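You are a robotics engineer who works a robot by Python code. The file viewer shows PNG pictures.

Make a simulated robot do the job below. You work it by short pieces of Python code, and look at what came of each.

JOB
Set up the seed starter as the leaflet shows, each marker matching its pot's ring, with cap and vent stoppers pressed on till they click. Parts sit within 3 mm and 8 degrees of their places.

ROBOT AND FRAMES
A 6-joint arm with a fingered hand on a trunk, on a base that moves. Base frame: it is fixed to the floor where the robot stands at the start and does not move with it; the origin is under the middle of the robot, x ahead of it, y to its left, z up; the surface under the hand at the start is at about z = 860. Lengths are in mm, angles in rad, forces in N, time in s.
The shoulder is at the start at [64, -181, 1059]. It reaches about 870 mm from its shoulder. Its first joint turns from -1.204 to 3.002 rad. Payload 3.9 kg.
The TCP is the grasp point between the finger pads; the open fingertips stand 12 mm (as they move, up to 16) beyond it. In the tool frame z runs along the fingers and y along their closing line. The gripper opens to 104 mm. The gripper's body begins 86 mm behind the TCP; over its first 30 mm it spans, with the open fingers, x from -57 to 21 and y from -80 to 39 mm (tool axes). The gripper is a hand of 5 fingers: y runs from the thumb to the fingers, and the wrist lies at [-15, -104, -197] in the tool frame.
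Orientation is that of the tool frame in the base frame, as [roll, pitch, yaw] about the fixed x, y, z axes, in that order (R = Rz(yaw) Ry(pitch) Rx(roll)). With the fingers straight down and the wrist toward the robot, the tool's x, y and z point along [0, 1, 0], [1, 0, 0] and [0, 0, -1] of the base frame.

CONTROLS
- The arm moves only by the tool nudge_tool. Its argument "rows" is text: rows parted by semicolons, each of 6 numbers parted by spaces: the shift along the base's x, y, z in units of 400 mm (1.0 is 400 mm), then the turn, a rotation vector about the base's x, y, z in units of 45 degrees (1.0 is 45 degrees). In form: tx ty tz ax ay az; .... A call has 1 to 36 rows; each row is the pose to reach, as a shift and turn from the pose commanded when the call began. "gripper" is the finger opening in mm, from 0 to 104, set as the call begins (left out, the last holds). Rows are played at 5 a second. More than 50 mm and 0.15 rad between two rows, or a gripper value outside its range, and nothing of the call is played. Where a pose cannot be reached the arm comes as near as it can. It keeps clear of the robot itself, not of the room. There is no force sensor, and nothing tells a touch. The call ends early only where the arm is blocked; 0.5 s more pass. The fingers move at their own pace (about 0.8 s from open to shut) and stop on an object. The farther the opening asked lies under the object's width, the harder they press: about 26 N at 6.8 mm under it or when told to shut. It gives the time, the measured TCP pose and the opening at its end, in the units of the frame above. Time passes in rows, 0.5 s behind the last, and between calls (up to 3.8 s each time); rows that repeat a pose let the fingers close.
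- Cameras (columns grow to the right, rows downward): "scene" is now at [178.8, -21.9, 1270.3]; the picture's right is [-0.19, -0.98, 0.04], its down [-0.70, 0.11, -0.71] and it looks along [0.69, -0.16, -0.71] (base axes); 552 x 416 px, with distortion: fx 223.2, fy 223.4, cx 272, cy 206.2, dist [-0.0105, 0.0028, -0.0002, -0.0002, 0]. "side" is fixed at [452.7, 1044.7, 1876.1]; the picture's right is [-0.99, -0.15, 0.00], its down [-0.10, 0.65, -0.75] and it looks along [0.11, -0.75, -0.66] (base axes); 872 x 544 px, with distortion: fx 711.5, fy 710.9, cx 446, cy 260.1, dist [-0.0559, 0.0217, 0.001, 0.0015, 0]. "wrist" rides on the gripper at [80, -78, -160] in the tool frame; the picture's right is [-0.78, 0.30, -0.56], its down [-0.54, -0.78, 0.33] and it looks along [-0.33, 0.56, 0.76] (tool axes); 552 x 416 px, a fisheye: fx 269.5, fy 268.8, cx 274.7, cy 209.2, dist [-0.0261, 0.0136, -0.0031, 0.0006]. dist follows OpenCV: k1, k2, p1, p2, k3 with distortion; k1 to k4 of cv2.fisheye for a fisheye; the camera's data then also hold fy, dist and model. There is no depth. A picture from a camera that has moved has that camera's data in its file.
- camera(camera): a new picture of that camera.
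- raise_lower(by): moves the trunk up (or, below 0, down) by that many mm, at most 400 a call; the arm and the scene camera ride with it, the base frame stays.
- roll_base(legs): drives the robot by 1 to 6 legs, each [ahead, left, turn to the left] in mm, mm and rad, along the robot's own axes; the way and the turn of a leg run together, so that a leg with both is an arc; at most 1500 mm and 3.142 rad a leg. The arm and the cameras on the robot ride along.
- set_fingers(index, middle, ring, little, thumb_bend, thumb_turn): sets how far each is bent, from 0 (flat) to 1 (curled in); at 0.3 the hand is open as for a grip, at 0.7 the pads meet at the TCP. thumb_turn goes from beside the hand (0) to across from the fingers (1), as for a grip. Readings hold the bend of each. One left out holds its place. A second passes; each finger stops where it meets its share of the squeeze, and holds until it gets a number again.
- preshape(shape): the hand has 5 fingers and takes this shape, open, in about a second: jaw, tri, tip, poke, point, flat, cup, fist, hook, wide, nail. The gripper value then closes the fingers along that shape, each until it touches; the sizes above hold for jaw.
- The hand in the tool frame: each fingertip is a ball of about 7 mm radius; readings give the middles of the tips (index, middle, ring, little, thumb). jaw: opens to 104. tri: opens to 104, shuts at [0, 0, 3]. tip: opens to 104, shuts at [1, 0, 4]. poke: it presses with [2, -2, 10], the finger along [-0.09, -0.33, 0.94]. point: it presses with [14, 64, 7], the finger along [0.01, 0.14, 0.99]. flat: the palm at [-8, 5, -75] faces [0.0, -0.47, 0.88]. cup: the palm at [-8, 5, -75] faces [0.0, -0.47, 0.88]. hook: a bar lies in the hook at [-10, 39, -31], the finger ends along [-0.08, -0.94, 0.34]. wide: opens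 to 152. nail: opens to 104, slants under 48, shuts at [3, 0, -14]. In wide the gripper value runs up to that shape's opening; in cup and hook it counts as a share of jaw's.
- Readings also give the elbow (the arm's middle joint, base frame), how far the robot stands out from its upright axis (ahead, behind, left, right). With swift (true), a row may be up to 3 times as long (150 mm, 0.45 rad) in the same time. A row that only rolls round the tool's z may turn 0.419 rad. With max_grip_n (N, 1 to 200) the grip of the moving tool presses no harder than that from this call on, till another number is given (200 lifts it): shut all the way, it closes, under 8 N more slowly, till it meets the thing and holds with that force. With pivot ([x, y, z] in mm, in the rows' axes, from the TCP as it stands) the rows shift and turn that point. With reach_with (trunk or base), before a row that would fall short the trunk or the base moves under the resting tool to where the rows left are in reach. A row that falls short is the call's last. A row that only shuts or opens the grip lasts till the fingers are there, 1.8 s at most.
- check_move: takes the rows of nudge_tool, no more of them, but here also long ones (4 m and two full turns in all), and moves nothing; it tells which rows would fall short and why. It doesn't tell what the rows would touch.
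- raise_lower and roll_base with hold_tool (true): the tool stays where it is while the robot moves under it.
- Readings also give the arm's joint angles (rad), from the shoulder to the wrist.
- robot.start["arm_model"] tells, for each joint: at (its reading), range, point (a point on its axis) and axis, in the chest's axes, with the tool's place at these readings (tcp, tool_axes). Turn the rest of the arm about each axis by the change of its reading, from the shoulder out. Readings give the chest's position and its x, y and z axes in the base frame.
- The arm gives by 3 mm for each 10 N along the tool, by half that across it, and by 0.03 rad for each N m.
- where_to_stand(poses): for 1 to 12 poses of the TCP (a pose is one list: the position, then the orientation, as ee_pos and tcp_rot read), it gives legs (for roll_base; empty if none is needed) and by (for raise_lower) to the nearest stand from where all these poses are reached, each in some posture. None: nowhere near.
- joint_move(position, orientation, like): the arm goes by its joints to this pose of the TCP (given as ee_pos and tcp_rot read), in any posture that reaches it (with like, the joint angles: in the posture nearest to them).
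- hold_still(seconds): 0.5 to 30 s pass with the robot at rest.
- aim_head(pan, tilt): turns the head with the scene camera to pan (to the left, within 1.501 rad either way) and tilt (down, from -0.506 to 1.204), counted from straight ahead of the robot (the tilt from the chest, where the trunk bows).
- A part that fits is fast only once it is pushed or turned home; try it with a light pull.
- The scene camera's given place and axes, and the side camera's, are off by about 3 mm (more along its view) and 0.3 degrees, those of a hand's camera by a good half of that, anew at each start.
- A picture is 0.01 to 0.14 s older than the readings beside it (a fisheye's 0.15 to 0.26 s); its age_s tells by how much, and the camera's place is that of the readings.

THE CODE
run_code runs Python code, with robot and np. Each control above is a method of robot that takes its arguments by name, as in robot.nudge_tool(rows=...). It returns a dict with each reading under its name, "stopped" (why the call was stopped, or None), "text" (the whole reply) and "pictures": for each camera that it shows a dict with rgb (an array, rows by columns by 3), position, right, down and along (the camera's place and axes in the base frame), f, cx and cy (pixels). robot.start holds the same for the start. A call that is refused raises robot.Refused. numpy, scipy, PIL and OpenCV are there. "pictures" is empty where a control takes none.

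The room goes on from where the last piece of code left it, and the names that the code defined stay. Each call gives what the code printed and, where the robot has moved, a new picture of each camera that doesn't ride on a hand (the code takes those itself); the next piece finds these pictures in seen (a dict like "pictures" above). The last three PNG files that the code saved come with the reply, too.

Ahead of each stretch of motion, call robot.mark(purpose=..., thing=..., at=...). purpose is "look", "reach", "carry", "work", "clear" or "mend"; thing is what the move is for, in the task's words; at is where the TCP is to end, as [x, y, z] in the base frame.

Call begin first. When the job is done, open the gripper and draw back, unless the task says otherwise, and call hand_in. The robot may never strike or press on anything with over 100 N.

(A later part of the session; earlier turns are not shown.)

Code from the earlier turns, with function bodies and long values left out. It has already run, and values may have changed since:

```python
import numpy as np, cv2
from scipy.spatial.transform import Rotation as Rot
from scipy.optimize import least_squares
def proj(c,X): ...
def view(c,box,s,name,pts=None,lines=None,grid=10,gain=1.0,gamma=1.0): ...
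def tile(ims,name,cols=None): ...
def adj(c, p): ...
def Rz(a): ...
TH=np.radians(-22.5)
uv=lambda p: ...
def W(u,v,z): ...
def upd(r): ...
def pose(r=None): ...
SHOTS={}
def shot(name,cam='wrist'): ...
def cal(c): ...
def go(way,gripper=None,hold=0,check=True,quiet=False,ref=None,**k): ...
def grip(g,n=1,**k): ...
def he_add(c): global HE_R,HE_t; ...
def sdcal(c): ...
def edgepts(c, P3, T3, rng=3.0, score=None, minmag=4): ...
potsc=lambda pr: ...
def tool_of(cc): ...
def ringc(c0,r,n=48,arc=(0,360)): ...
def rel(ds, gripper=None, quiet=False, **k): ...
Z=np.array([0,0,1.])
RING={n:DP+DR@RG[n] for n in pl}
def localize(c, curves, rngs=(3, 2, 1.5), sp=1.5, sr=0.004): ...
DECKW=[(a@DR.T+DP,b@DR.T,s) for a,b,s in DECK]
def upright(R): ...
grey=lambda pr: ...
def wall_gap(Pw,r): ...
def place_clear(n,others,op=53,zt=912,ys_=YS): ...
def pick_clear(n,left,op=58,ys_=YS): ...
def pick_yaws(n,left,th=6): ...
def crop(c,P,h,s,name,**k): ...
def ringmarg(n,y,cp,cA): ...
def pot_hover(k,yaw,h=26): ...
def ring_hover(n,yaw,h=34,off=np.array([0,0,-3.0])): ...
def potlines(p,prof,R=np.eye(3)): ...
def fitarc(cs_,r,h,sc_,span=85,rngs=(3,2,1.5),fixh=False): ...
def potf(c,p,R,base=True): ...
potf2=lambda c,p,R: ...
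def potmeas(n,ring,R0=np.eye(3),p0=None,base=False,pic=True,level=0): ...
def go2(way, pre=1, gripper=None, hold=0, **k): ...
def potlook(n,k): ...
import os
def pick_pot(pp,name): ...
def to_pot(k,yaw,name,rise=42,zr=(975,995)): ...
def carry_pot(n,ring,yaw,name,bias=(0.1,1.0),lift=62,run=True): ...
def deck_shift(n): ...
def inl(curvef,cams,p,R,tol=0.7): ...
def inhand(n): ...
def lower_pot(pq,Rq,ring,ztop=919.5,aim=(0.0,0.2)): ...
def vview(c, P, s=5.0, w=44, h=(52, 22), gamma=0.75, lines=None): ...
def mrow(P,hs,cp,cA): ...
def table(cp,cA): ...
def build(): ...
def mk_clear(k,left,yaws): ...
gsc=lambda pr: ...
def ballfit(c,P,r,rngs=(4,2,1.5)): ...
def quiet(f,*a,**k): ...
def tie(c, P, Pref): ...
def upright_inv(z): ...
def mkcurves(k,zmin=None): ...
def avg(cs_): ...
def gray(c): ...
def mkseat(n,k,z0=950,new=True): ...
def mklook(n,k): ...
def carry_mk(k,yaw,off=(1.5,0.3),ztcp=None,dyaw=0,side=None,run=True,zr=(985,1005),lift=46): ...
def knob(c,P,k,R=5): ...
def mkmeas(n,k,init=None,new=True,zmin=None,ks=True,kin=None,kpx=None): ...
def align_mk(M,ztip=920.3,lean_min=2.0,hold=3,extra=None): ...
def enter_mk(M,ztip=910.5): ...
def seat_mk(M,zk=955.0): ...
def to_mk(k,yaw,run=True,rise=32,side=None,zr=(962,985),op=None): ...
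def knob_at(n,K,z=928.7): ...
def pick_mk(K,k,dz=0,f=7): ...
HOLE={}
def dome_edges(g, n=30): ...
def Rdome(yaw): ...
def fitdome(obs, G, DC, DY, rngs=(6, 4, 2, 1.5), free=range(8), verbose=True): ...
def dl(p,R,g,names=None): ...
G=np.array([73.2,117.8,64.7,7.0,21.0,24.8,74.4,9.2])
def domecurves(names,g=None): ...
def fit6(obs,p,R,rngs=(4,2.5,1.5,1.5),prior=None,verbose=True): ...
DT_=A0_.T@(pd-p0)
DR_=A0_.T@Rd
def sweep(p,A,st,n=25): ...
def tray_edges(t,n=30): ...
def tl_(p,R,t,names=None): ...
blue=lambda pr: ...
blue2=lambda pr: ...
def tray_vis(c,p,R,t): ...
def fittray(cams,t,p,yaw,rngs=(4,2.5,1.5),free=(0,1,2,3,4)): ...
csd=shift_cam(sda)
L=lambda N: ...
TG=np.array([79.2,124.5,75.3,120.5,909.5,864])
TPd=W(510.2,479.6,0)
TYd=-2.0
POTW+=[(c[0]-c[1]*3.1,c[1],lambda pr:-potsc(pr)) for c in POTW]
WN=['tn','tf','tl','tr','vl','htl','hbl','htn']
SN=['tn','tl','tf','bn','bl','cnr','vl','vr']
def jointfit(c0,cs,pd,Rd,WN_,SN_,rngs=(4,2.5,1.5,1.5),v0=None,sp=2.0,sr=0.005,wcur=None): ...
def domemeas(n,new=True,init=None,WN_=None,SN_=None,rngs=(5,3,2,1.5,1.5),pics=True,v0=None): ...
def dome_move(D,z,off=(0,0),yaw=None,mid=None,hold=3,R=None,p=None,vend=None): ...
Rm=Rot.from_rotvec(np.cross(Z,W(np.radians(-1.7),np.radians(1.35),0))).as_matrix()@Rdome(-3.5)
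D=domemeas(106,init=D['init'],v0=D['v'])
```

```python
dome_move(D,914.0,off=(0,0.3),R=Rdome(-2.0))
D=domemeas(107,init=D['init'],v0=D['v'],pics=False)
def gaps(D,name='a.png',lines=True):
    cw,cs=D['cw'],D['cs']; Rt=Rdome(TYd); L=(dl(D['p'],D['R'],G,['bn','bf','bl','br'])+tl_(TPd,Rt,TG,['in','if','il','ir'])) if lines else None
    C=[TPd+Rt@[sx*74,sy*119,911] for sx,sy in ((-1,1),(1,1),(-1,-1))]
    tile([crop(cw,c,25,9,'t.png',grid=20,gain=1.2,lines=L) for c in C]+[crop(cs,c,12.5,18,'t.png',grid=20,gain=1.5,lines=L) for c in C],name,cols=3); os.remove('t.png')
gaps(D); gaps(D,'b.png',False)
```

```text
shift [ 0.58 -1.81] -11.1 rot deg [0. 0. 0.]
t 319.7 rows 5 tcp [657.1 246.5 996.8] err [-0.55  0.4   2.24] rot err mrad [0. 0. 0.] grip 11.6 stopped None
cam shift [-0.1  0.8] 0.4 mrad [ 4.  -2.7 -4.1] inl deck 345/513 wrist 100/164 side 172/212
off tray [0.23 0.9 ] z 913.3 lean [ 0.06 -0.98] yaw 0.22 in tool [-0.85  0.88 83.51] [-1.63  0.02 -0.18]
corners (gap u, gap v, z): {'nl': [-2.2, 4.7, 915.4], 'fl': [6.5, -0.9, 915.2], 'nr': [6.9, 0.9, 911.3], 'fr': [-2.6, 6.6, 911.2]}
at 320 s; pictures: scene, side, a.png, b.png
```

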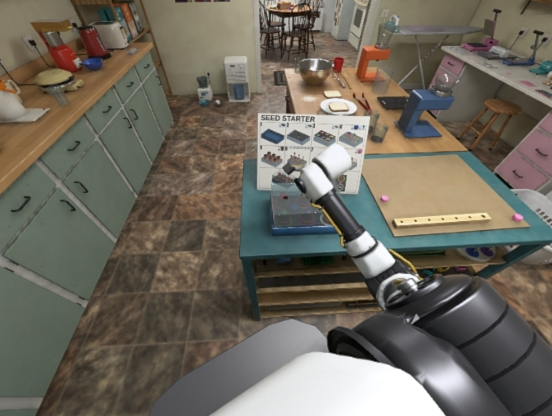

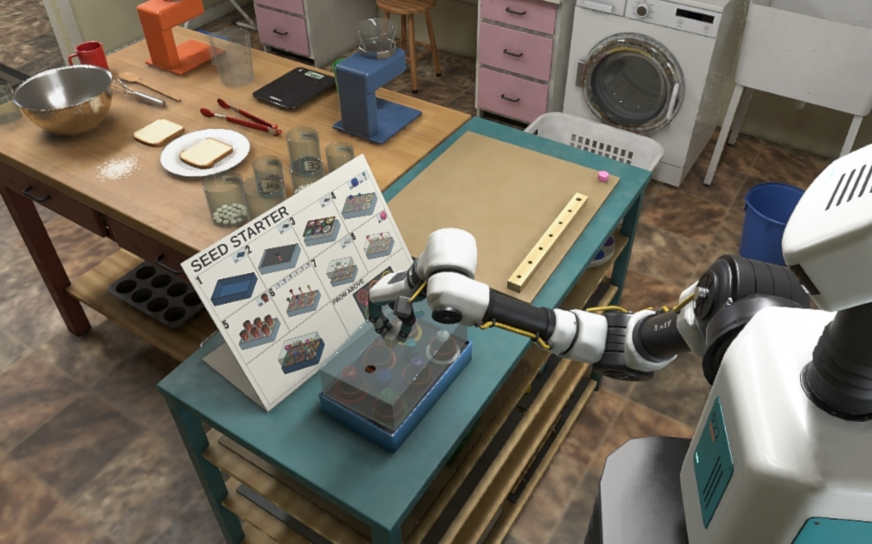

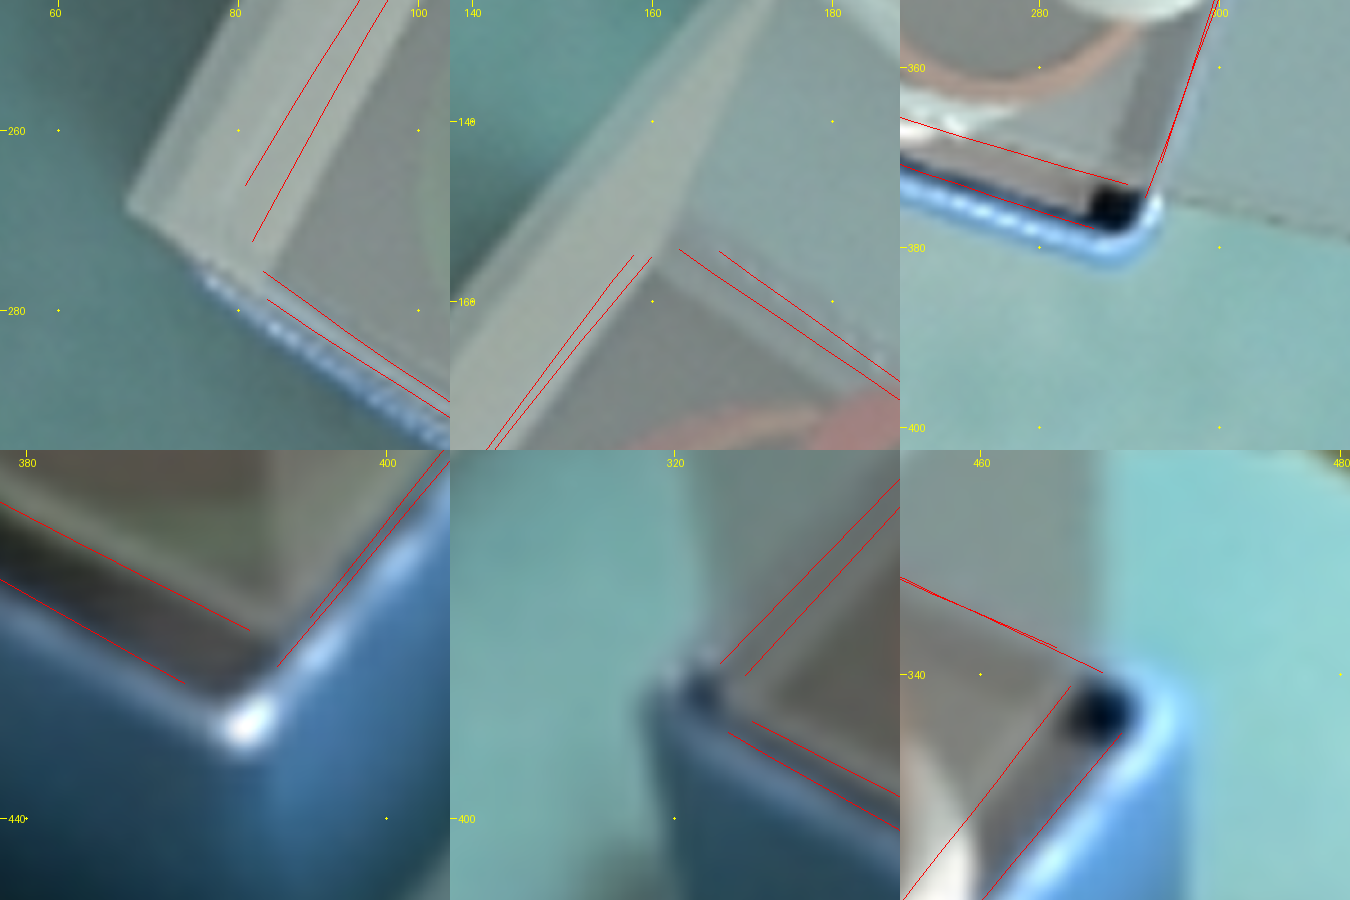

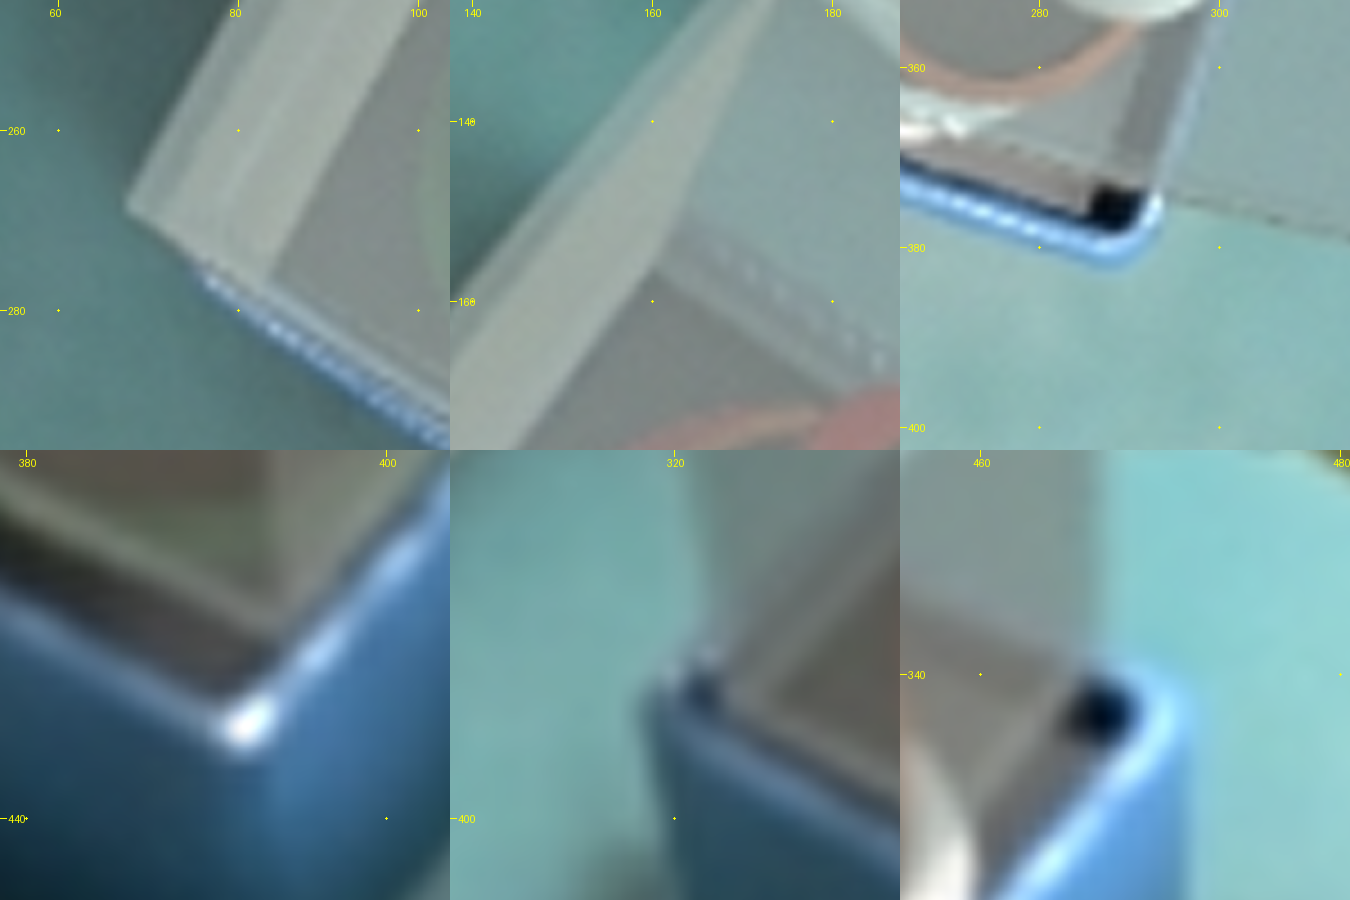

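```python
for n in (103,104,105,106,107): st=SHOTS['w%d'%n]['state']; print(n,st['fingertips'][0],st['fingertips'][1],st['fingertips'][4],st['grip_width'],st['tcp_rot'],st['ee_pos'])
r=upd(robot.hold_still(seconds=0.5)); print(r['ee_pos'],r['tcp_rot'])
D=domemeas(108,init=D['init'],v0=D['v'])
```

```text
103 [9.0, 11.5, 3.8] [-8.6, 12.0, 3.9] [-0.2, -14.4, 3.1] 11.5 [-3.14, -0.004, 1.179] [615.4, -485.5, 950.8]
104 [9.0, 11.5, 3.8] [-9.2, 12.1, 3.7] [-0.2, -14.4, 3.1] 11.5 [3.135, 0.0, 1.081] [529.8, -241.2, 1061.5]
105 [9.0, 11.5, 3.8] [-9.5, 11.0, 3.5] [-0.2, -14.4, 3.1] 11.8 [3.139, 0.007, 1.145] [639.9, 257.8, 1061.8]
106 [8.0, 11.5, 4.1] [-8.0, 11.0, 2.1] [-0.2, -14.4, 3.1] 11.7 [-3.114, -0.018, 1.172] [657.8, 248.0, 1005.7]
107 [7.7, 12.2, 3.1] [-8.0, 12.6, 3.9] [-0.2, -14.4, 3.1] 11.6 [-3.114, -0.018, 1.172] [657.1, 246.5, 996.8]
[657.1, 246.5, 996.9] [-3.114, -0.018, 1.172]
cam shift [-0.   0.8] 0.6 mrad [ 3.6 -3.5 -3.9] inl deck 354/529 wrist 102/170 side 171/214
off tray [0.25 0.98] z 913.4 lean [ 0.07 -1.01] yaw 0.18 in tool [-0.81  0.95 83.64] [-1.67  0.01 -0.15]
corners (gap u, gap v, z): {'nl': [-2.1, 4.6, 915.5], 'fl': [6.4, -1.0, 915.4], 'nr': [6.8, 1.0, 911.4], 'fr': [-2.5, 6.6, 911.2]}
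at 320 s; pictures: scene, side, a.png, b.png
```

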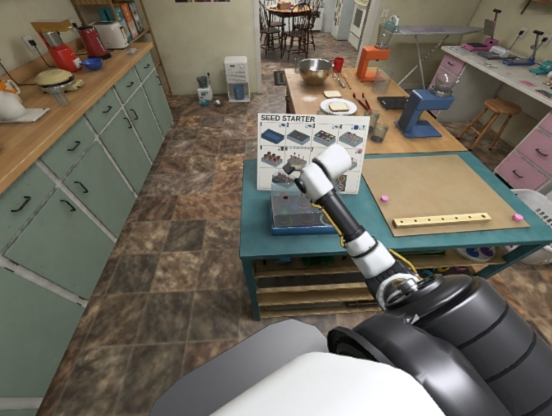

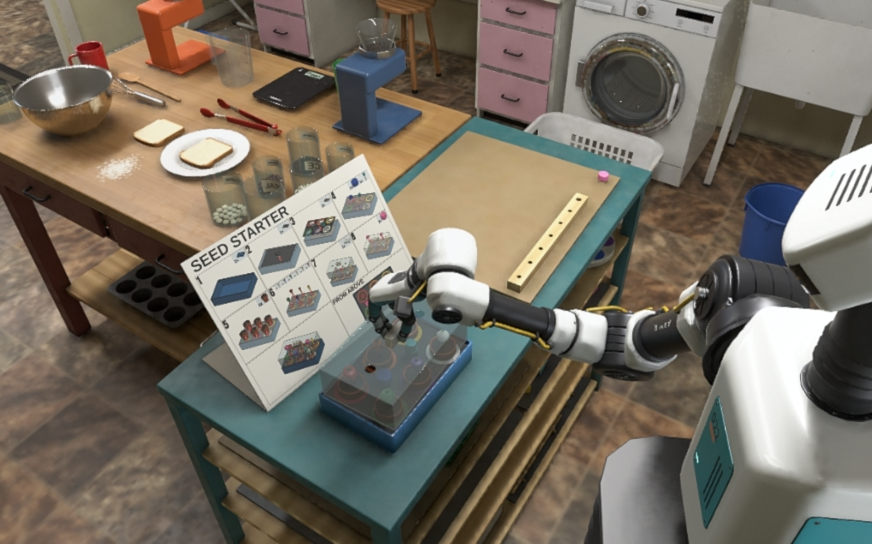

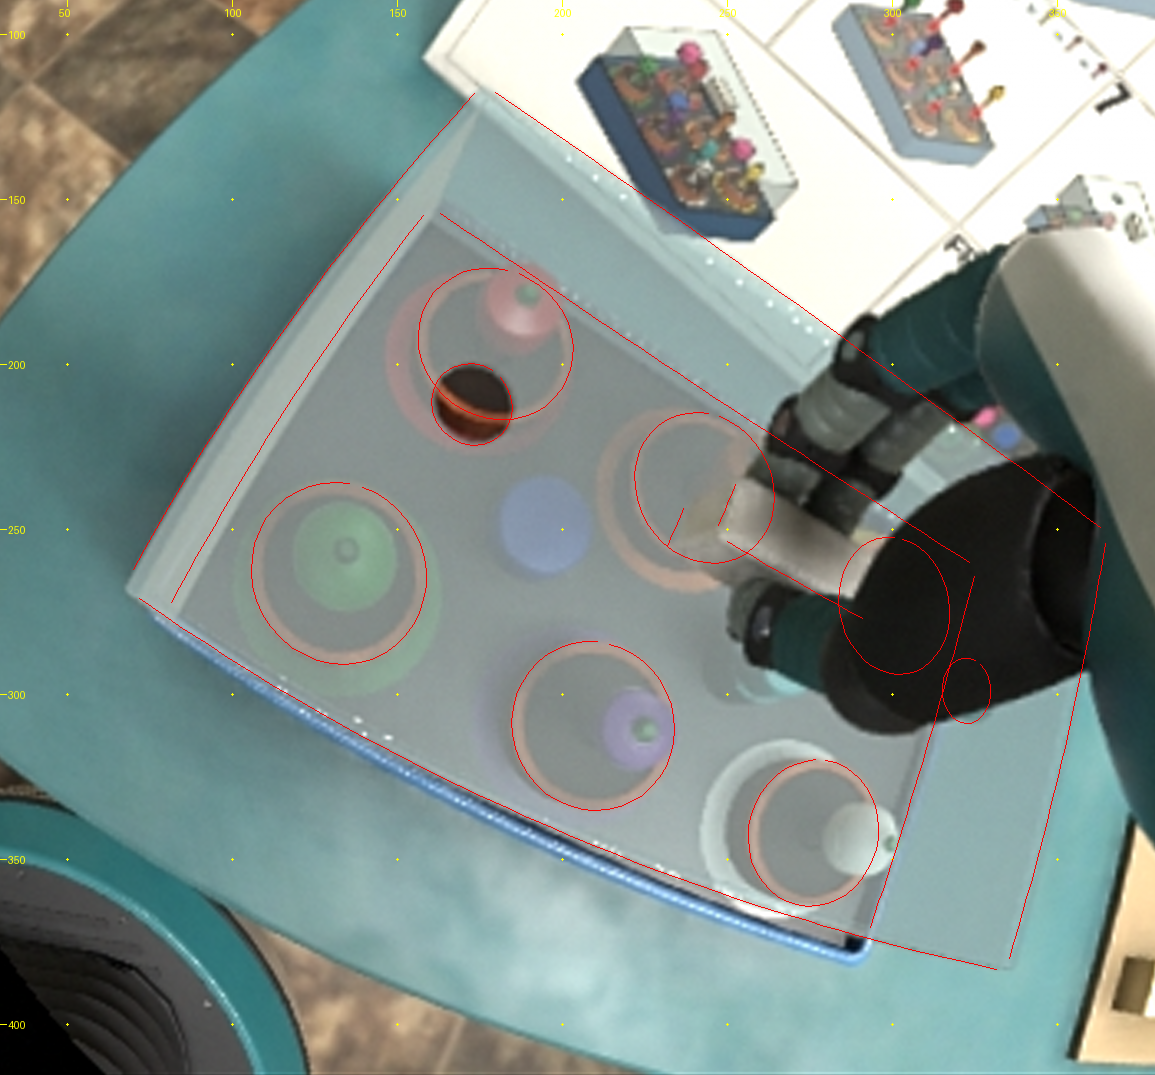

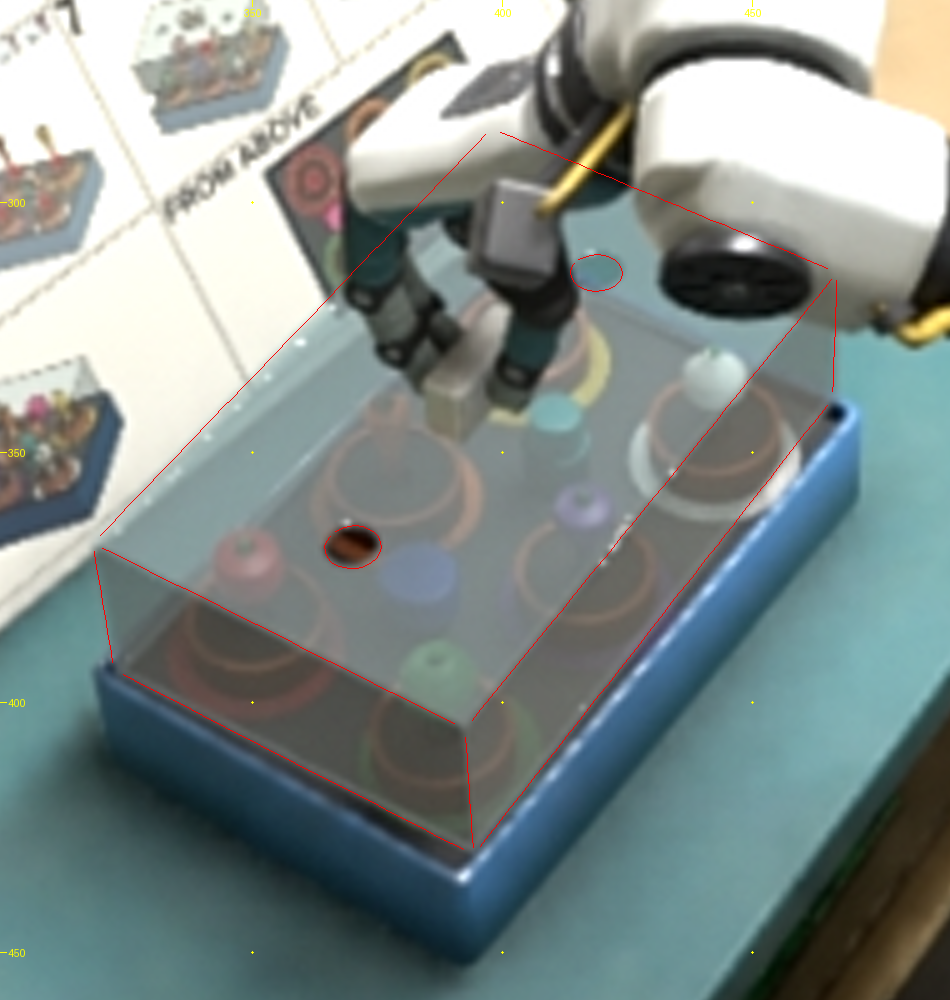

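```python
def dome_adj(D,z,off=(0,0),yaw=None,n=4,hold=3,lean=1.0):
    Rd=D['R']; y0=np.degrees(np.arctan2(Rd[1,0],Rd[0,0])-TH); dR=Rz(np.radians((TYd if yaw is None else yaw)-y0))@Rot.from_rotvec(Rot.from_matrix(upright(Rd)@Rd.T).as_rotvec()*lean).as_matrix()
    sh=TPd+W(off[0],off[1],0)+Z*z+dR@(D['pv']-D['p'])-D['pv']; rv=Rot.from_matrix(dR).as_rotvec(); print('shift',uv(sh),round(sh[2],1),'rot',np.degrees(rv))
    fs=0.5-0.5*np.cos(np.pi*np.arange(1,n+1)/n); rows=[np.r_[sh*f,rv*f] for f in fs]; return rel(rows+[rows[-1]]*hold)
dome_adj(D,914.0,off=(0,0.3),lean=0.7)
D=domemeas(109,init=D['init'],v0=D['v'],pics=False); upd(robot.hold_still(seconds=0.5)); D=domemeas(110,init=D['init'],v0=D['v'],pics=False); gaps(D,'a.png',False)
```

```text
shift [-0.31  0.3 ] 0.6 rot [-0.67  0.24 -2.18]
t 321.7 moved uv [0.84 1.11] dz 0.9 z 997.8 grip 11.5 None
cam shift [-2.1 -0.1] 1.5 mrad [ 6.1 -0.2 -2.6] inl deck 348/526 wrist 104/162 side 160/212
off tray [-0.25 -1.05] z 914.5 lean [0.57 0.74] yaw -3.87 in tool [-2.75 -0.39 82.76] [-0.74 -1.29  1.77]
corners (gap u, gap v, z): {'nl': [5.8, 1.4, 913.6], 'fl': [-1.5, 6.2, 912.3], 'nr': [-1.9, 4.1, 916.8], 'fr': [6.2, -0.7, 915.5]}
cam shift [-2.4  0.6] 1.1 mrad [ 6.5  2.3 -3.3] inl deck 350/536 wrist 104/157 side 163/211
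off tray [-0.36 -0.73] z 914.7 lean [0.64 0.65] yaw -3.77 in tool [-2.69 -0.53 82.56] [-0.57 -1.09  1.66]
corners (gap u, gap v, z): {'nl': [5.4, 1.3, 914.1], 'fl': [-1.2, 5.8, 912.6], 'nr': [-1.8, 4.3, 916.9], 'fr': [6.1, -0.2, 915.4]}
at 322 s; pictures: scene, side, a.png
```

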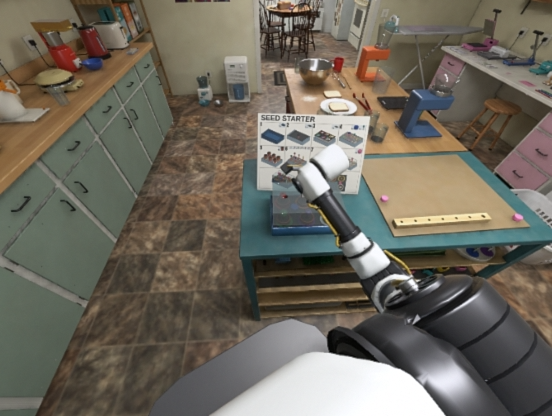

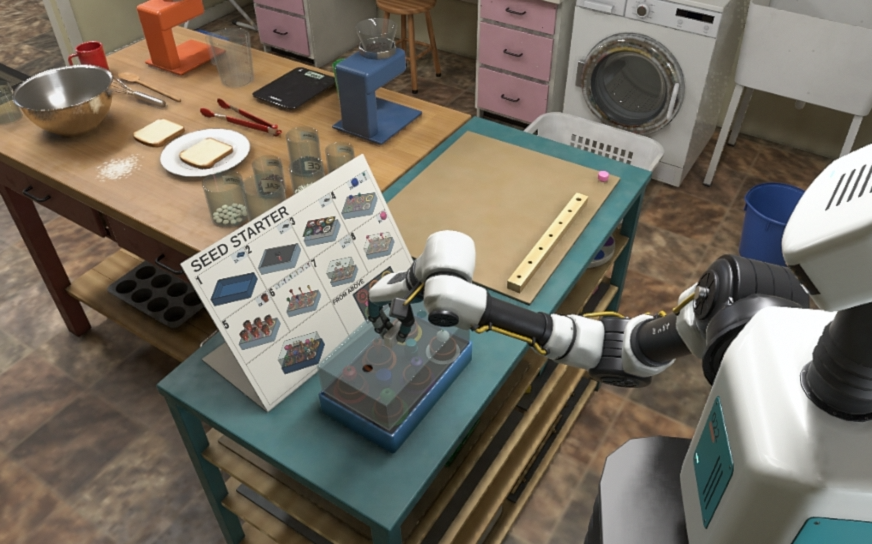

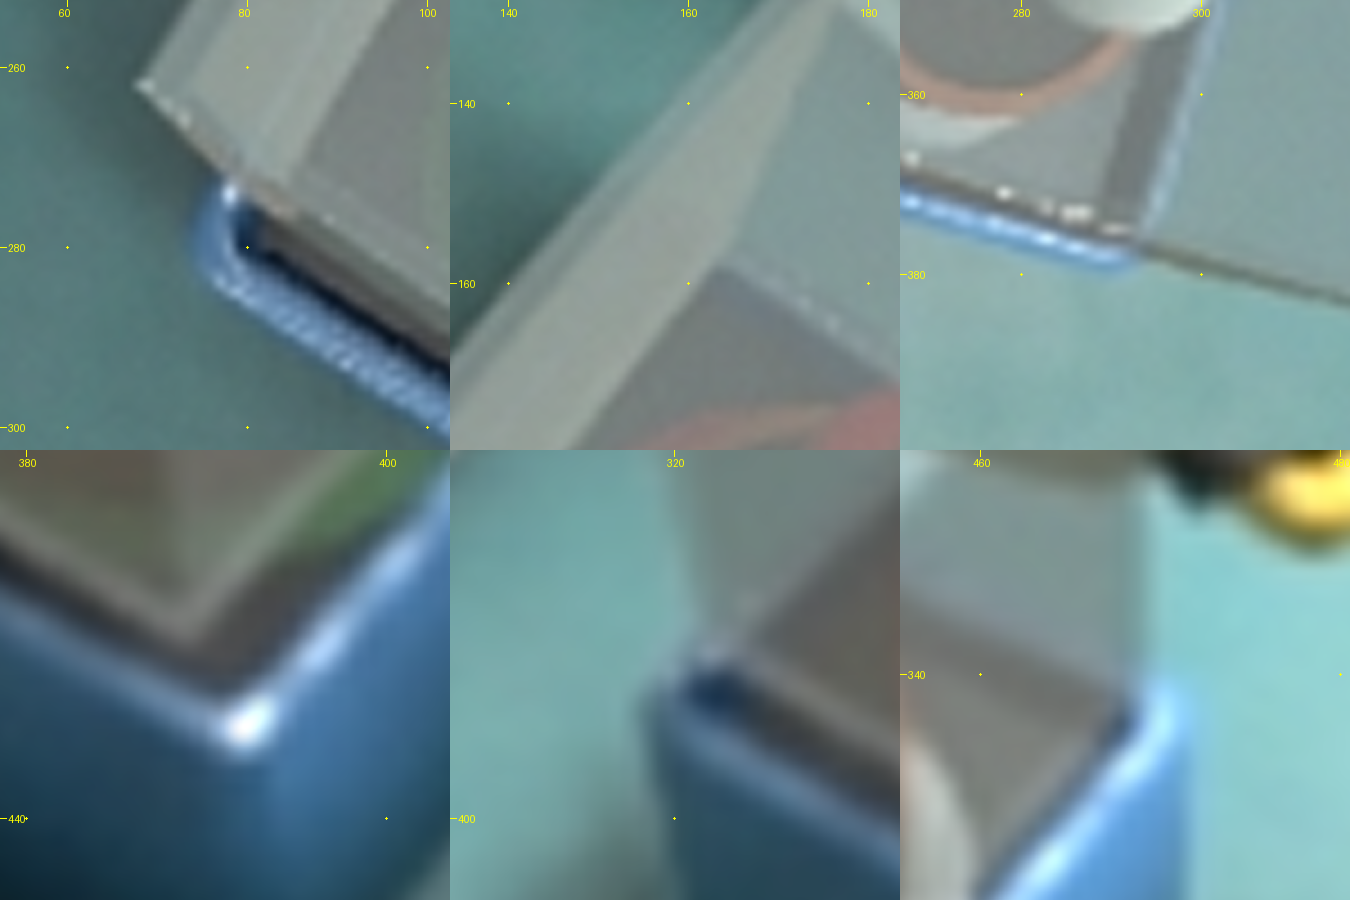

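```python
d=W(0.3,0.9,0); rows=[np.r_[d*f+Z*z,0,0,np.radians(y)] for f,y,z in ((.5,.45,0),(1,.9,0),(1,1.35,-1),(1,1.6,-4),(1,1.6,-7),(1,1.6,-8))]
rel(rows+[rows[-1]]*2)
D=domemeas(111,init=D['init'],v0=D['v'],pics=False); gaps(D,'a.png',False); view(D['cw'],(30,90,380,416),3,'b.png',grid=50,gain=1.2)
```

```text
t 323.9 moved uv [ 0.28 -0.42] dz -7.8 z 990.1 grip 11.5 None
cam shift [-1.8  0.1] 1.0 mrad [ 4.  -1.  -3.3] inl deck 351/525 wrist 91/162 side 119/181
off tray [-0.2   0.29] z 907.1 lean [0.61 0.32] yaw -2.47 in tool [-2.01 -0.18 83.64] [-1.02 -0.57  1.72]
corners (gap u, gap v, z): {'nl': [2.9, 1.8, 907.1], 'fl': [1.4, 3.0, 905.6], 'nr': [0.9, 3.6, 908.5], 'fr': [3.3, 2.4, 907.0]}
at 324 s; pictures: scene, side, a.png, b.png
```

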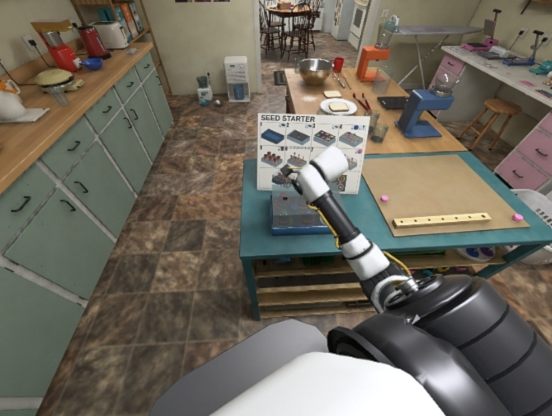

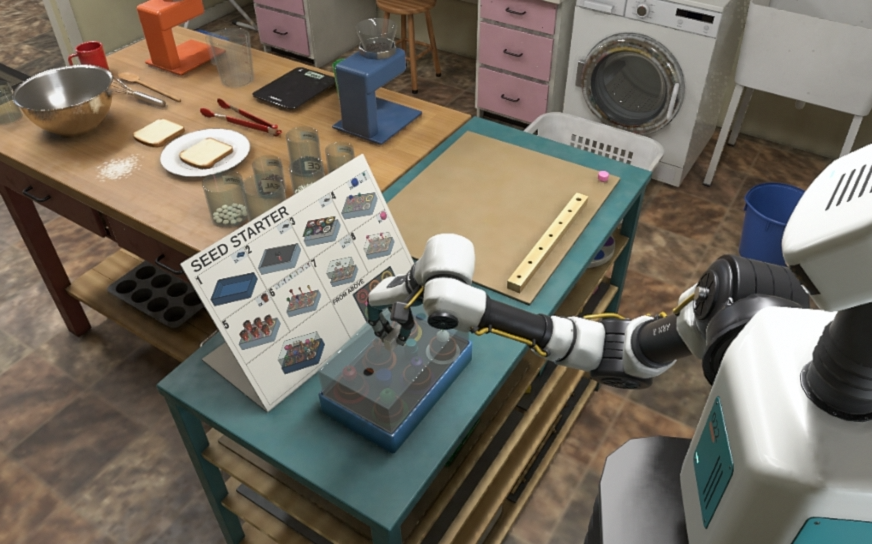

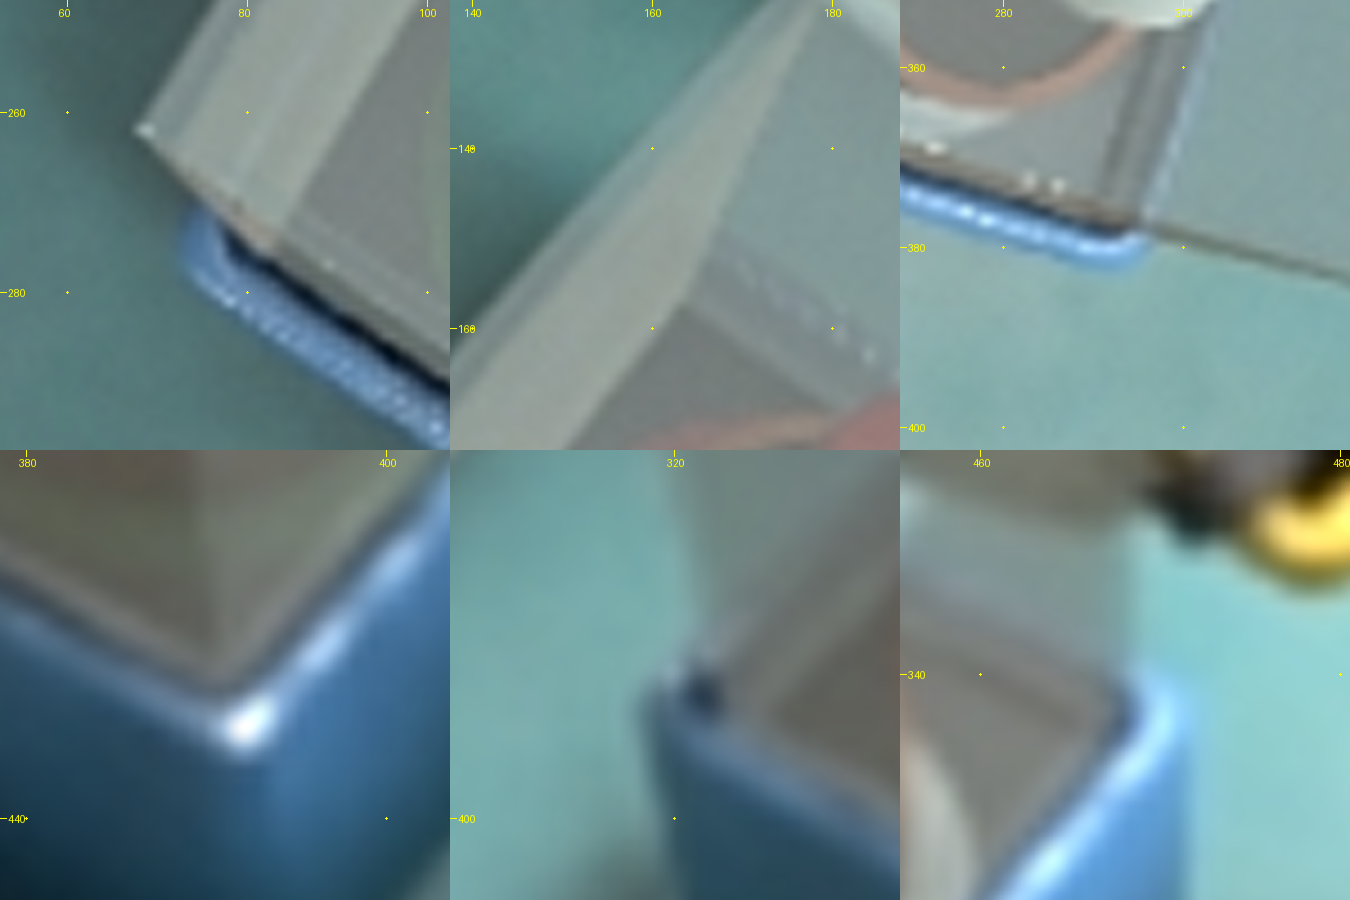

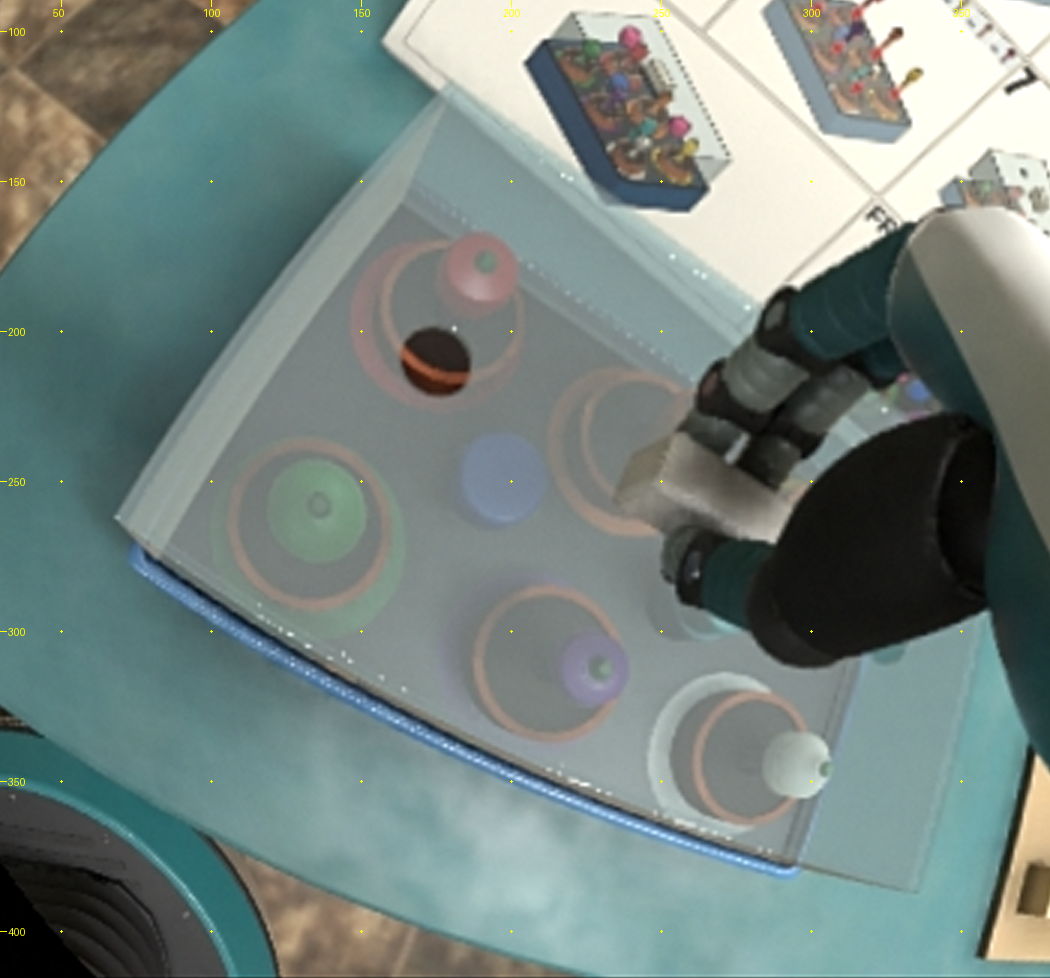

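```python
rows=[np.r_[W(0.2,-0.2,0)*f+Z*z,0,0,np.radians(.25*f)] for f,z in ((1,-3),(1,-6.3))]; rel(rows+[rows[-1]]*3)
D=domemeas(112,init=D['init'],v0=D['v'],pics=False); gaps(D,'a.png',False)
```

```text
t 325.0 moved uv [-0.71  0.14] dz -5.2 z 984.9 grip 11.6 None
cam shift [-3.9  0.1] 0.3 mrad [ 9.3  4.3 -1.8] inl deck 345/508 wrist 102/154 side 140/207
off tray [ 0.66 -0.28] z 903.6 lean [-0.45  0.37] yaw -2.06 in tool [-2.    0.58 82.01] [-1.53 -0.49  1.84]
corners (gap u, gap v, z): {'nl': [2.9, 2.9, 902.3], 'fl': [1.3, 3.0, 903.4], 'nr': [2.6, 2.5, 903.7], 'fr': [1.6, 2.4, 904.9]}
at 325 s; pictures: scene, side, a.png
```

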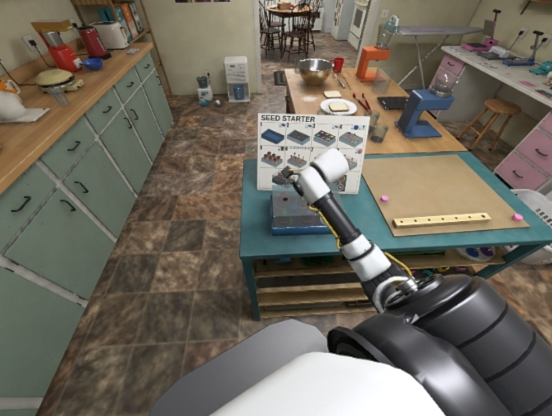

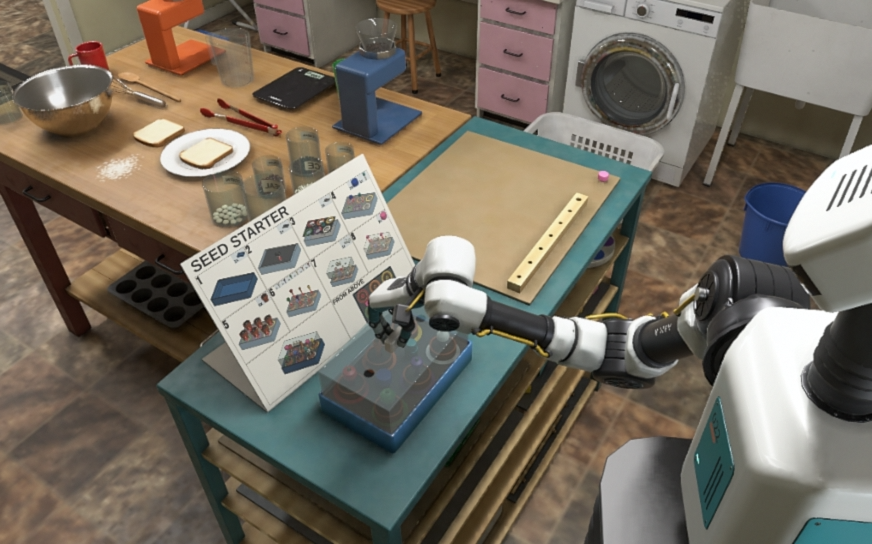

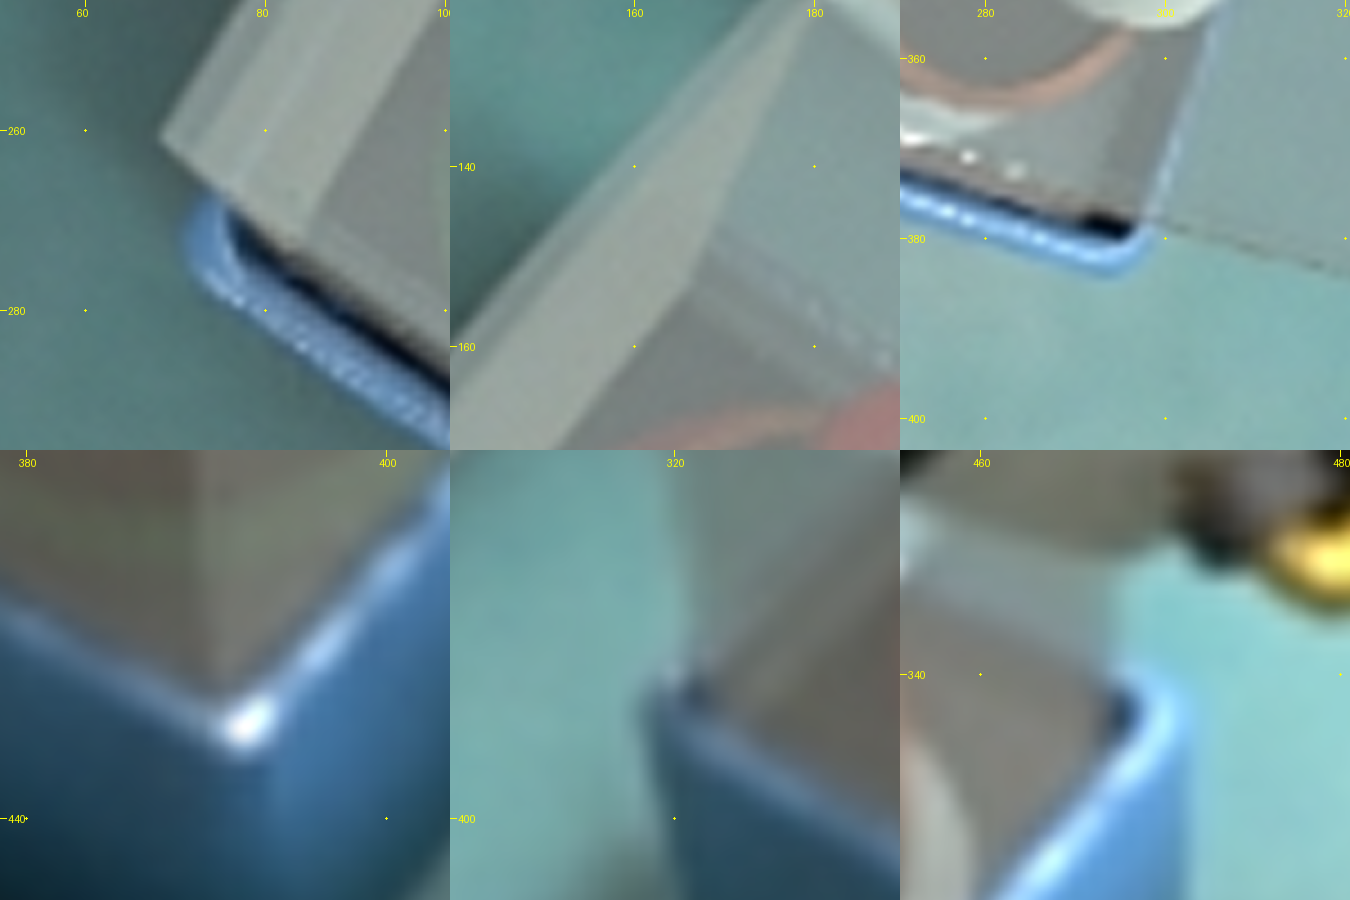

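```python
robot.mark(purpose='clear',thing='dome',at=list(map(float,pose()[0]+Z*30)))
r=grip(40,n=2)
D=domemeas(113,init=D['init'],v0=D['v'])
import linecache
ks=sorted([k for k in linecache.cache if k.startswith('code')],key=lambda k:int(k[4:]))
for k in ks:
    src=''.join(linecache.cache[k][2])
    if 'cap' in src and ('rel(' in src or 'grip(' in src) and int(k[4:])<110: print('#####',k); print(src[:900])
```

```text
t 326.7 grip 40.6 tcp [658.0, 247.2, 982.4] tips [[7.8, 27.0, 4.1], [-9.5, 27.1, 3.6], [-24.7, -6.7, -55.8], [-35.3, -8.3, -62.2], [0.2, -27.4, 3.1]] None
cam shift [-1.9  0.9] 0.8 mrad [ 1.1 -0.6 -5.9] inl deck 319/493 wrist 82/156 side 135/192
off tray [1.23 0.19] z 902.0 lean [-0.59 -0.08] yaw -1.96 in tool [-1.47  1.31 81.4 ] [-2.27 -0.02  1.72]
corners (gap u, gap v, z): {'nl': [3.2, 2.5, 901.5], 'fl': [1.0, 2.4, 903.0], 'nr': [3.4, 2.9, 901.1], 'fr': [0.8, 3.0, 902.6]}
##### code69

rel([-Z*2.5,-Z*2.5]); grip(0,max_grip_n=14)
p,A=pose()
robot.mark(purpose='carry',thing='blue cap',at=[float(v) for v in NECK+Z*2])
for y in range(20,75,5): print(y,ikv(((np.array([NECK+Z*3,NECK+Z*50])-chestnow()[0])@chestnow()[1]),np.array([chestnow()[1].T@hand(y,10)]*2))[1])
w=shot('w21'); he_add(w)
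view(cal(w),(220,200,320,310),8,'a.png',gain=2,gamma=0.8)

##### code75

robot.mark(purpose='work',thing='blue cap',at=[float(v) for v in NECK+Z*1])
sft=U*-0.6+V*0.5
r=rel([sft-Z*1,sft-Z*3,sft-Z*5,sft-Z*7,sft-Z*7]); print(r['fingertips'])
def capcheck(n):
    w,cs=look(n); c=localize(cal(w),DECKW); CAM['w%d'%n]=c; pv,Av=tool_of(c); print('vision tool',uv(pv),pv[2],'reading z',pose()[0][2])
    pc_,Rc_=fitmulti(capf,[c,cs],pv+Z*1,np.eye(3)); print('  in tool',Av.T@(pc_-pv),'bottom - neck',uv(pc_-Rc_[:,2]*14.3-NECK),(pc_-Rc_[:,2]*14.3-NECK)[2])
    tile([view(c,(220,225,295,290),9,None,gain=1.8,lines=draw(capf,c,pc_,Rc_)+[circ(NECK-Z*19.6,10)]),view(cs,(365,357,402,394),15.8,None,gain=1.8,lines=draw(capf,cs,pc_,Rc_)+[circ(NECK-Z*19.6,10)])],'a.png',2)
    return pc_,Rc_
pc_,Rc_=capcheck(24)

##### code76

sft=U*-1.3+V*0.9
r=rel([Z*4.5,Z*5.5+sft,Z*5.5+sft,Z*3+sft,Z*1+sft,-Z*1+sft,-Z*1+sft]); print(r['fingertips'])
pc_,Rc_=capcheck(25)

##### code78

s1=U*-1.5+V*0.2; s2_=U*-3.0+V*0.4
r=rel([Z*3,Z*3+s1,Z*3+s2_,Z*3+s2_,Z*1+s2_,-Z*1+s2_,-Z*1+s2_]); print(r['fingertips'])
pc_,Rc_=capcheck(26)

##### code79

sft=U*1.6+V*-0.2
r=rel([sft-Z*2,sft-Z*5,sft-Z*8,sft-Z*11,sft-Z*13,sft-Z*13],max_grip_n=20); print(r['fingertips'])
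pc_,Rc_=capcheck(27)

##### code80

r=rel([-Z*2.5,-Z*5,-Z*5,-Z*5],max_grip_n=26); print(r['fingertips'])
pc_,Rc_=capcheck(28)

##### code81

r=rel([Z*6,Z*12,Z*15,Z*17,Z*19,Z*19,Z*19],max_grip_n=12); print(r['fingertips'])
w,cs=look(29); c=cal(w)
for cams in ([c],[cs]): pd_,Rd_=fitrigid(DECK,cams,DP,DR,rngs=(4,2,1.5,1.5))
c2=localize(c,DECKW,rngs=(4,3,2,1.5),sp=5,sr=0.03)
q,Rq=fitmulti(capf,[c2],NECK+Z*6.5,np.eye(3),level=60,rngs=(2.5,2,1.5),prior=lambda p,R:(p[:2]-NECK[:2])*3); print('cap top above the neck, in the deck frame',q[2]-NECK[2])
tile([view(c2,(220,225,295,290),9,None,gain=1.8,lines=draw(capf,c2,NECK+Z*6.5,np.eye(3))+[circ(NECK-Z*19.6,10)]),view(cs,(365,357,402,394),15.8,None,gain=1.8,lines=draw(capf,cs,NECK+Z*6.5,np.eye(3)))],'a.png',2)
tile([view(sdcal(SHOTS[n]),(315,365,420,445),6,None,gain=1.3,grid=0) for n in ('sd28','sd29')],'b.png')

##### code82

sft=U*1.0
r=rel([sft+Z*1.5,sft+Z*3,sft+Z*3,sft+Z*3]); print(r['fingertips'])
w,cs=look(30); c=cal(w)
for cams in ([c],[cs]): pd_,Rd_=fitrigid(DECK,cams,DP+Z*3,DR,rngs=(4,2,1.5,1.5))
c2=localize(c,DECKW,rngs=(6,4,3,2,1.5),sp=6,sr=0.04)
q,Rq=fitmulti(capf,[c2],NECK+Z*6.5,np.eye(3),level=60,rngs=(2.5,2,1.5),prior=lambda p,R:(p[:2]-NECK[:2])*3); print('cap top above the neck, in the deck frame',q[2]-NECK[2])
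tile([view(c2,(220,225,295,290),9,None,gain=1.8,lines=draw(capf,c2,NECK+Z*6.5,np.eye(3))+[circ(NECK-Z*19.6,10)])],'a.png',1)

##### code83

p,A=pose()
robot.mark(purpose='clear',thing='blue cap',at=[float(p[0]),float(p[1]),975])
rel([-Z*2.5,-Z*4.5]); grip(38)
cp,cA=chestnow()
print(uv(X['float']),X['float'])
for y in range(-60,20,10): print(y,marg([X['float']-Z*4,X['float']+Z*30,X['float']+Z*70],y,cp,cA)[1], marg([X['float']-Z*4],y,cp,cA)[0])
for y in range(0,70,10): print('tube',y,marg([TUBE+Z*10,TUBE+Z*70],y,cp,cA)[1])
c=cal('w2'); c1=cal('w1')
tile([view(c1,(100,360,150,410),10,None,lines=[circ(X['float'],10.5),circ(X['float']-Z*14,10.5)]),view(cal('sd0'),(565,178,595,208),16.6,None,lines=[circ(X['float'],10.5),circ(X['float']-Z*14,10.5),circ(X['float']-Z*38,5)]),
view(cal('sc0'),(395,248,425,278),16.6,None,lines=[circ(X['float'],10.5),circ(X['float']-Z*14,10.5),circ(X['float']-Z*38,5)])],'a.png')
at 327 s; pictures: scene, side, a.png, b.png
```

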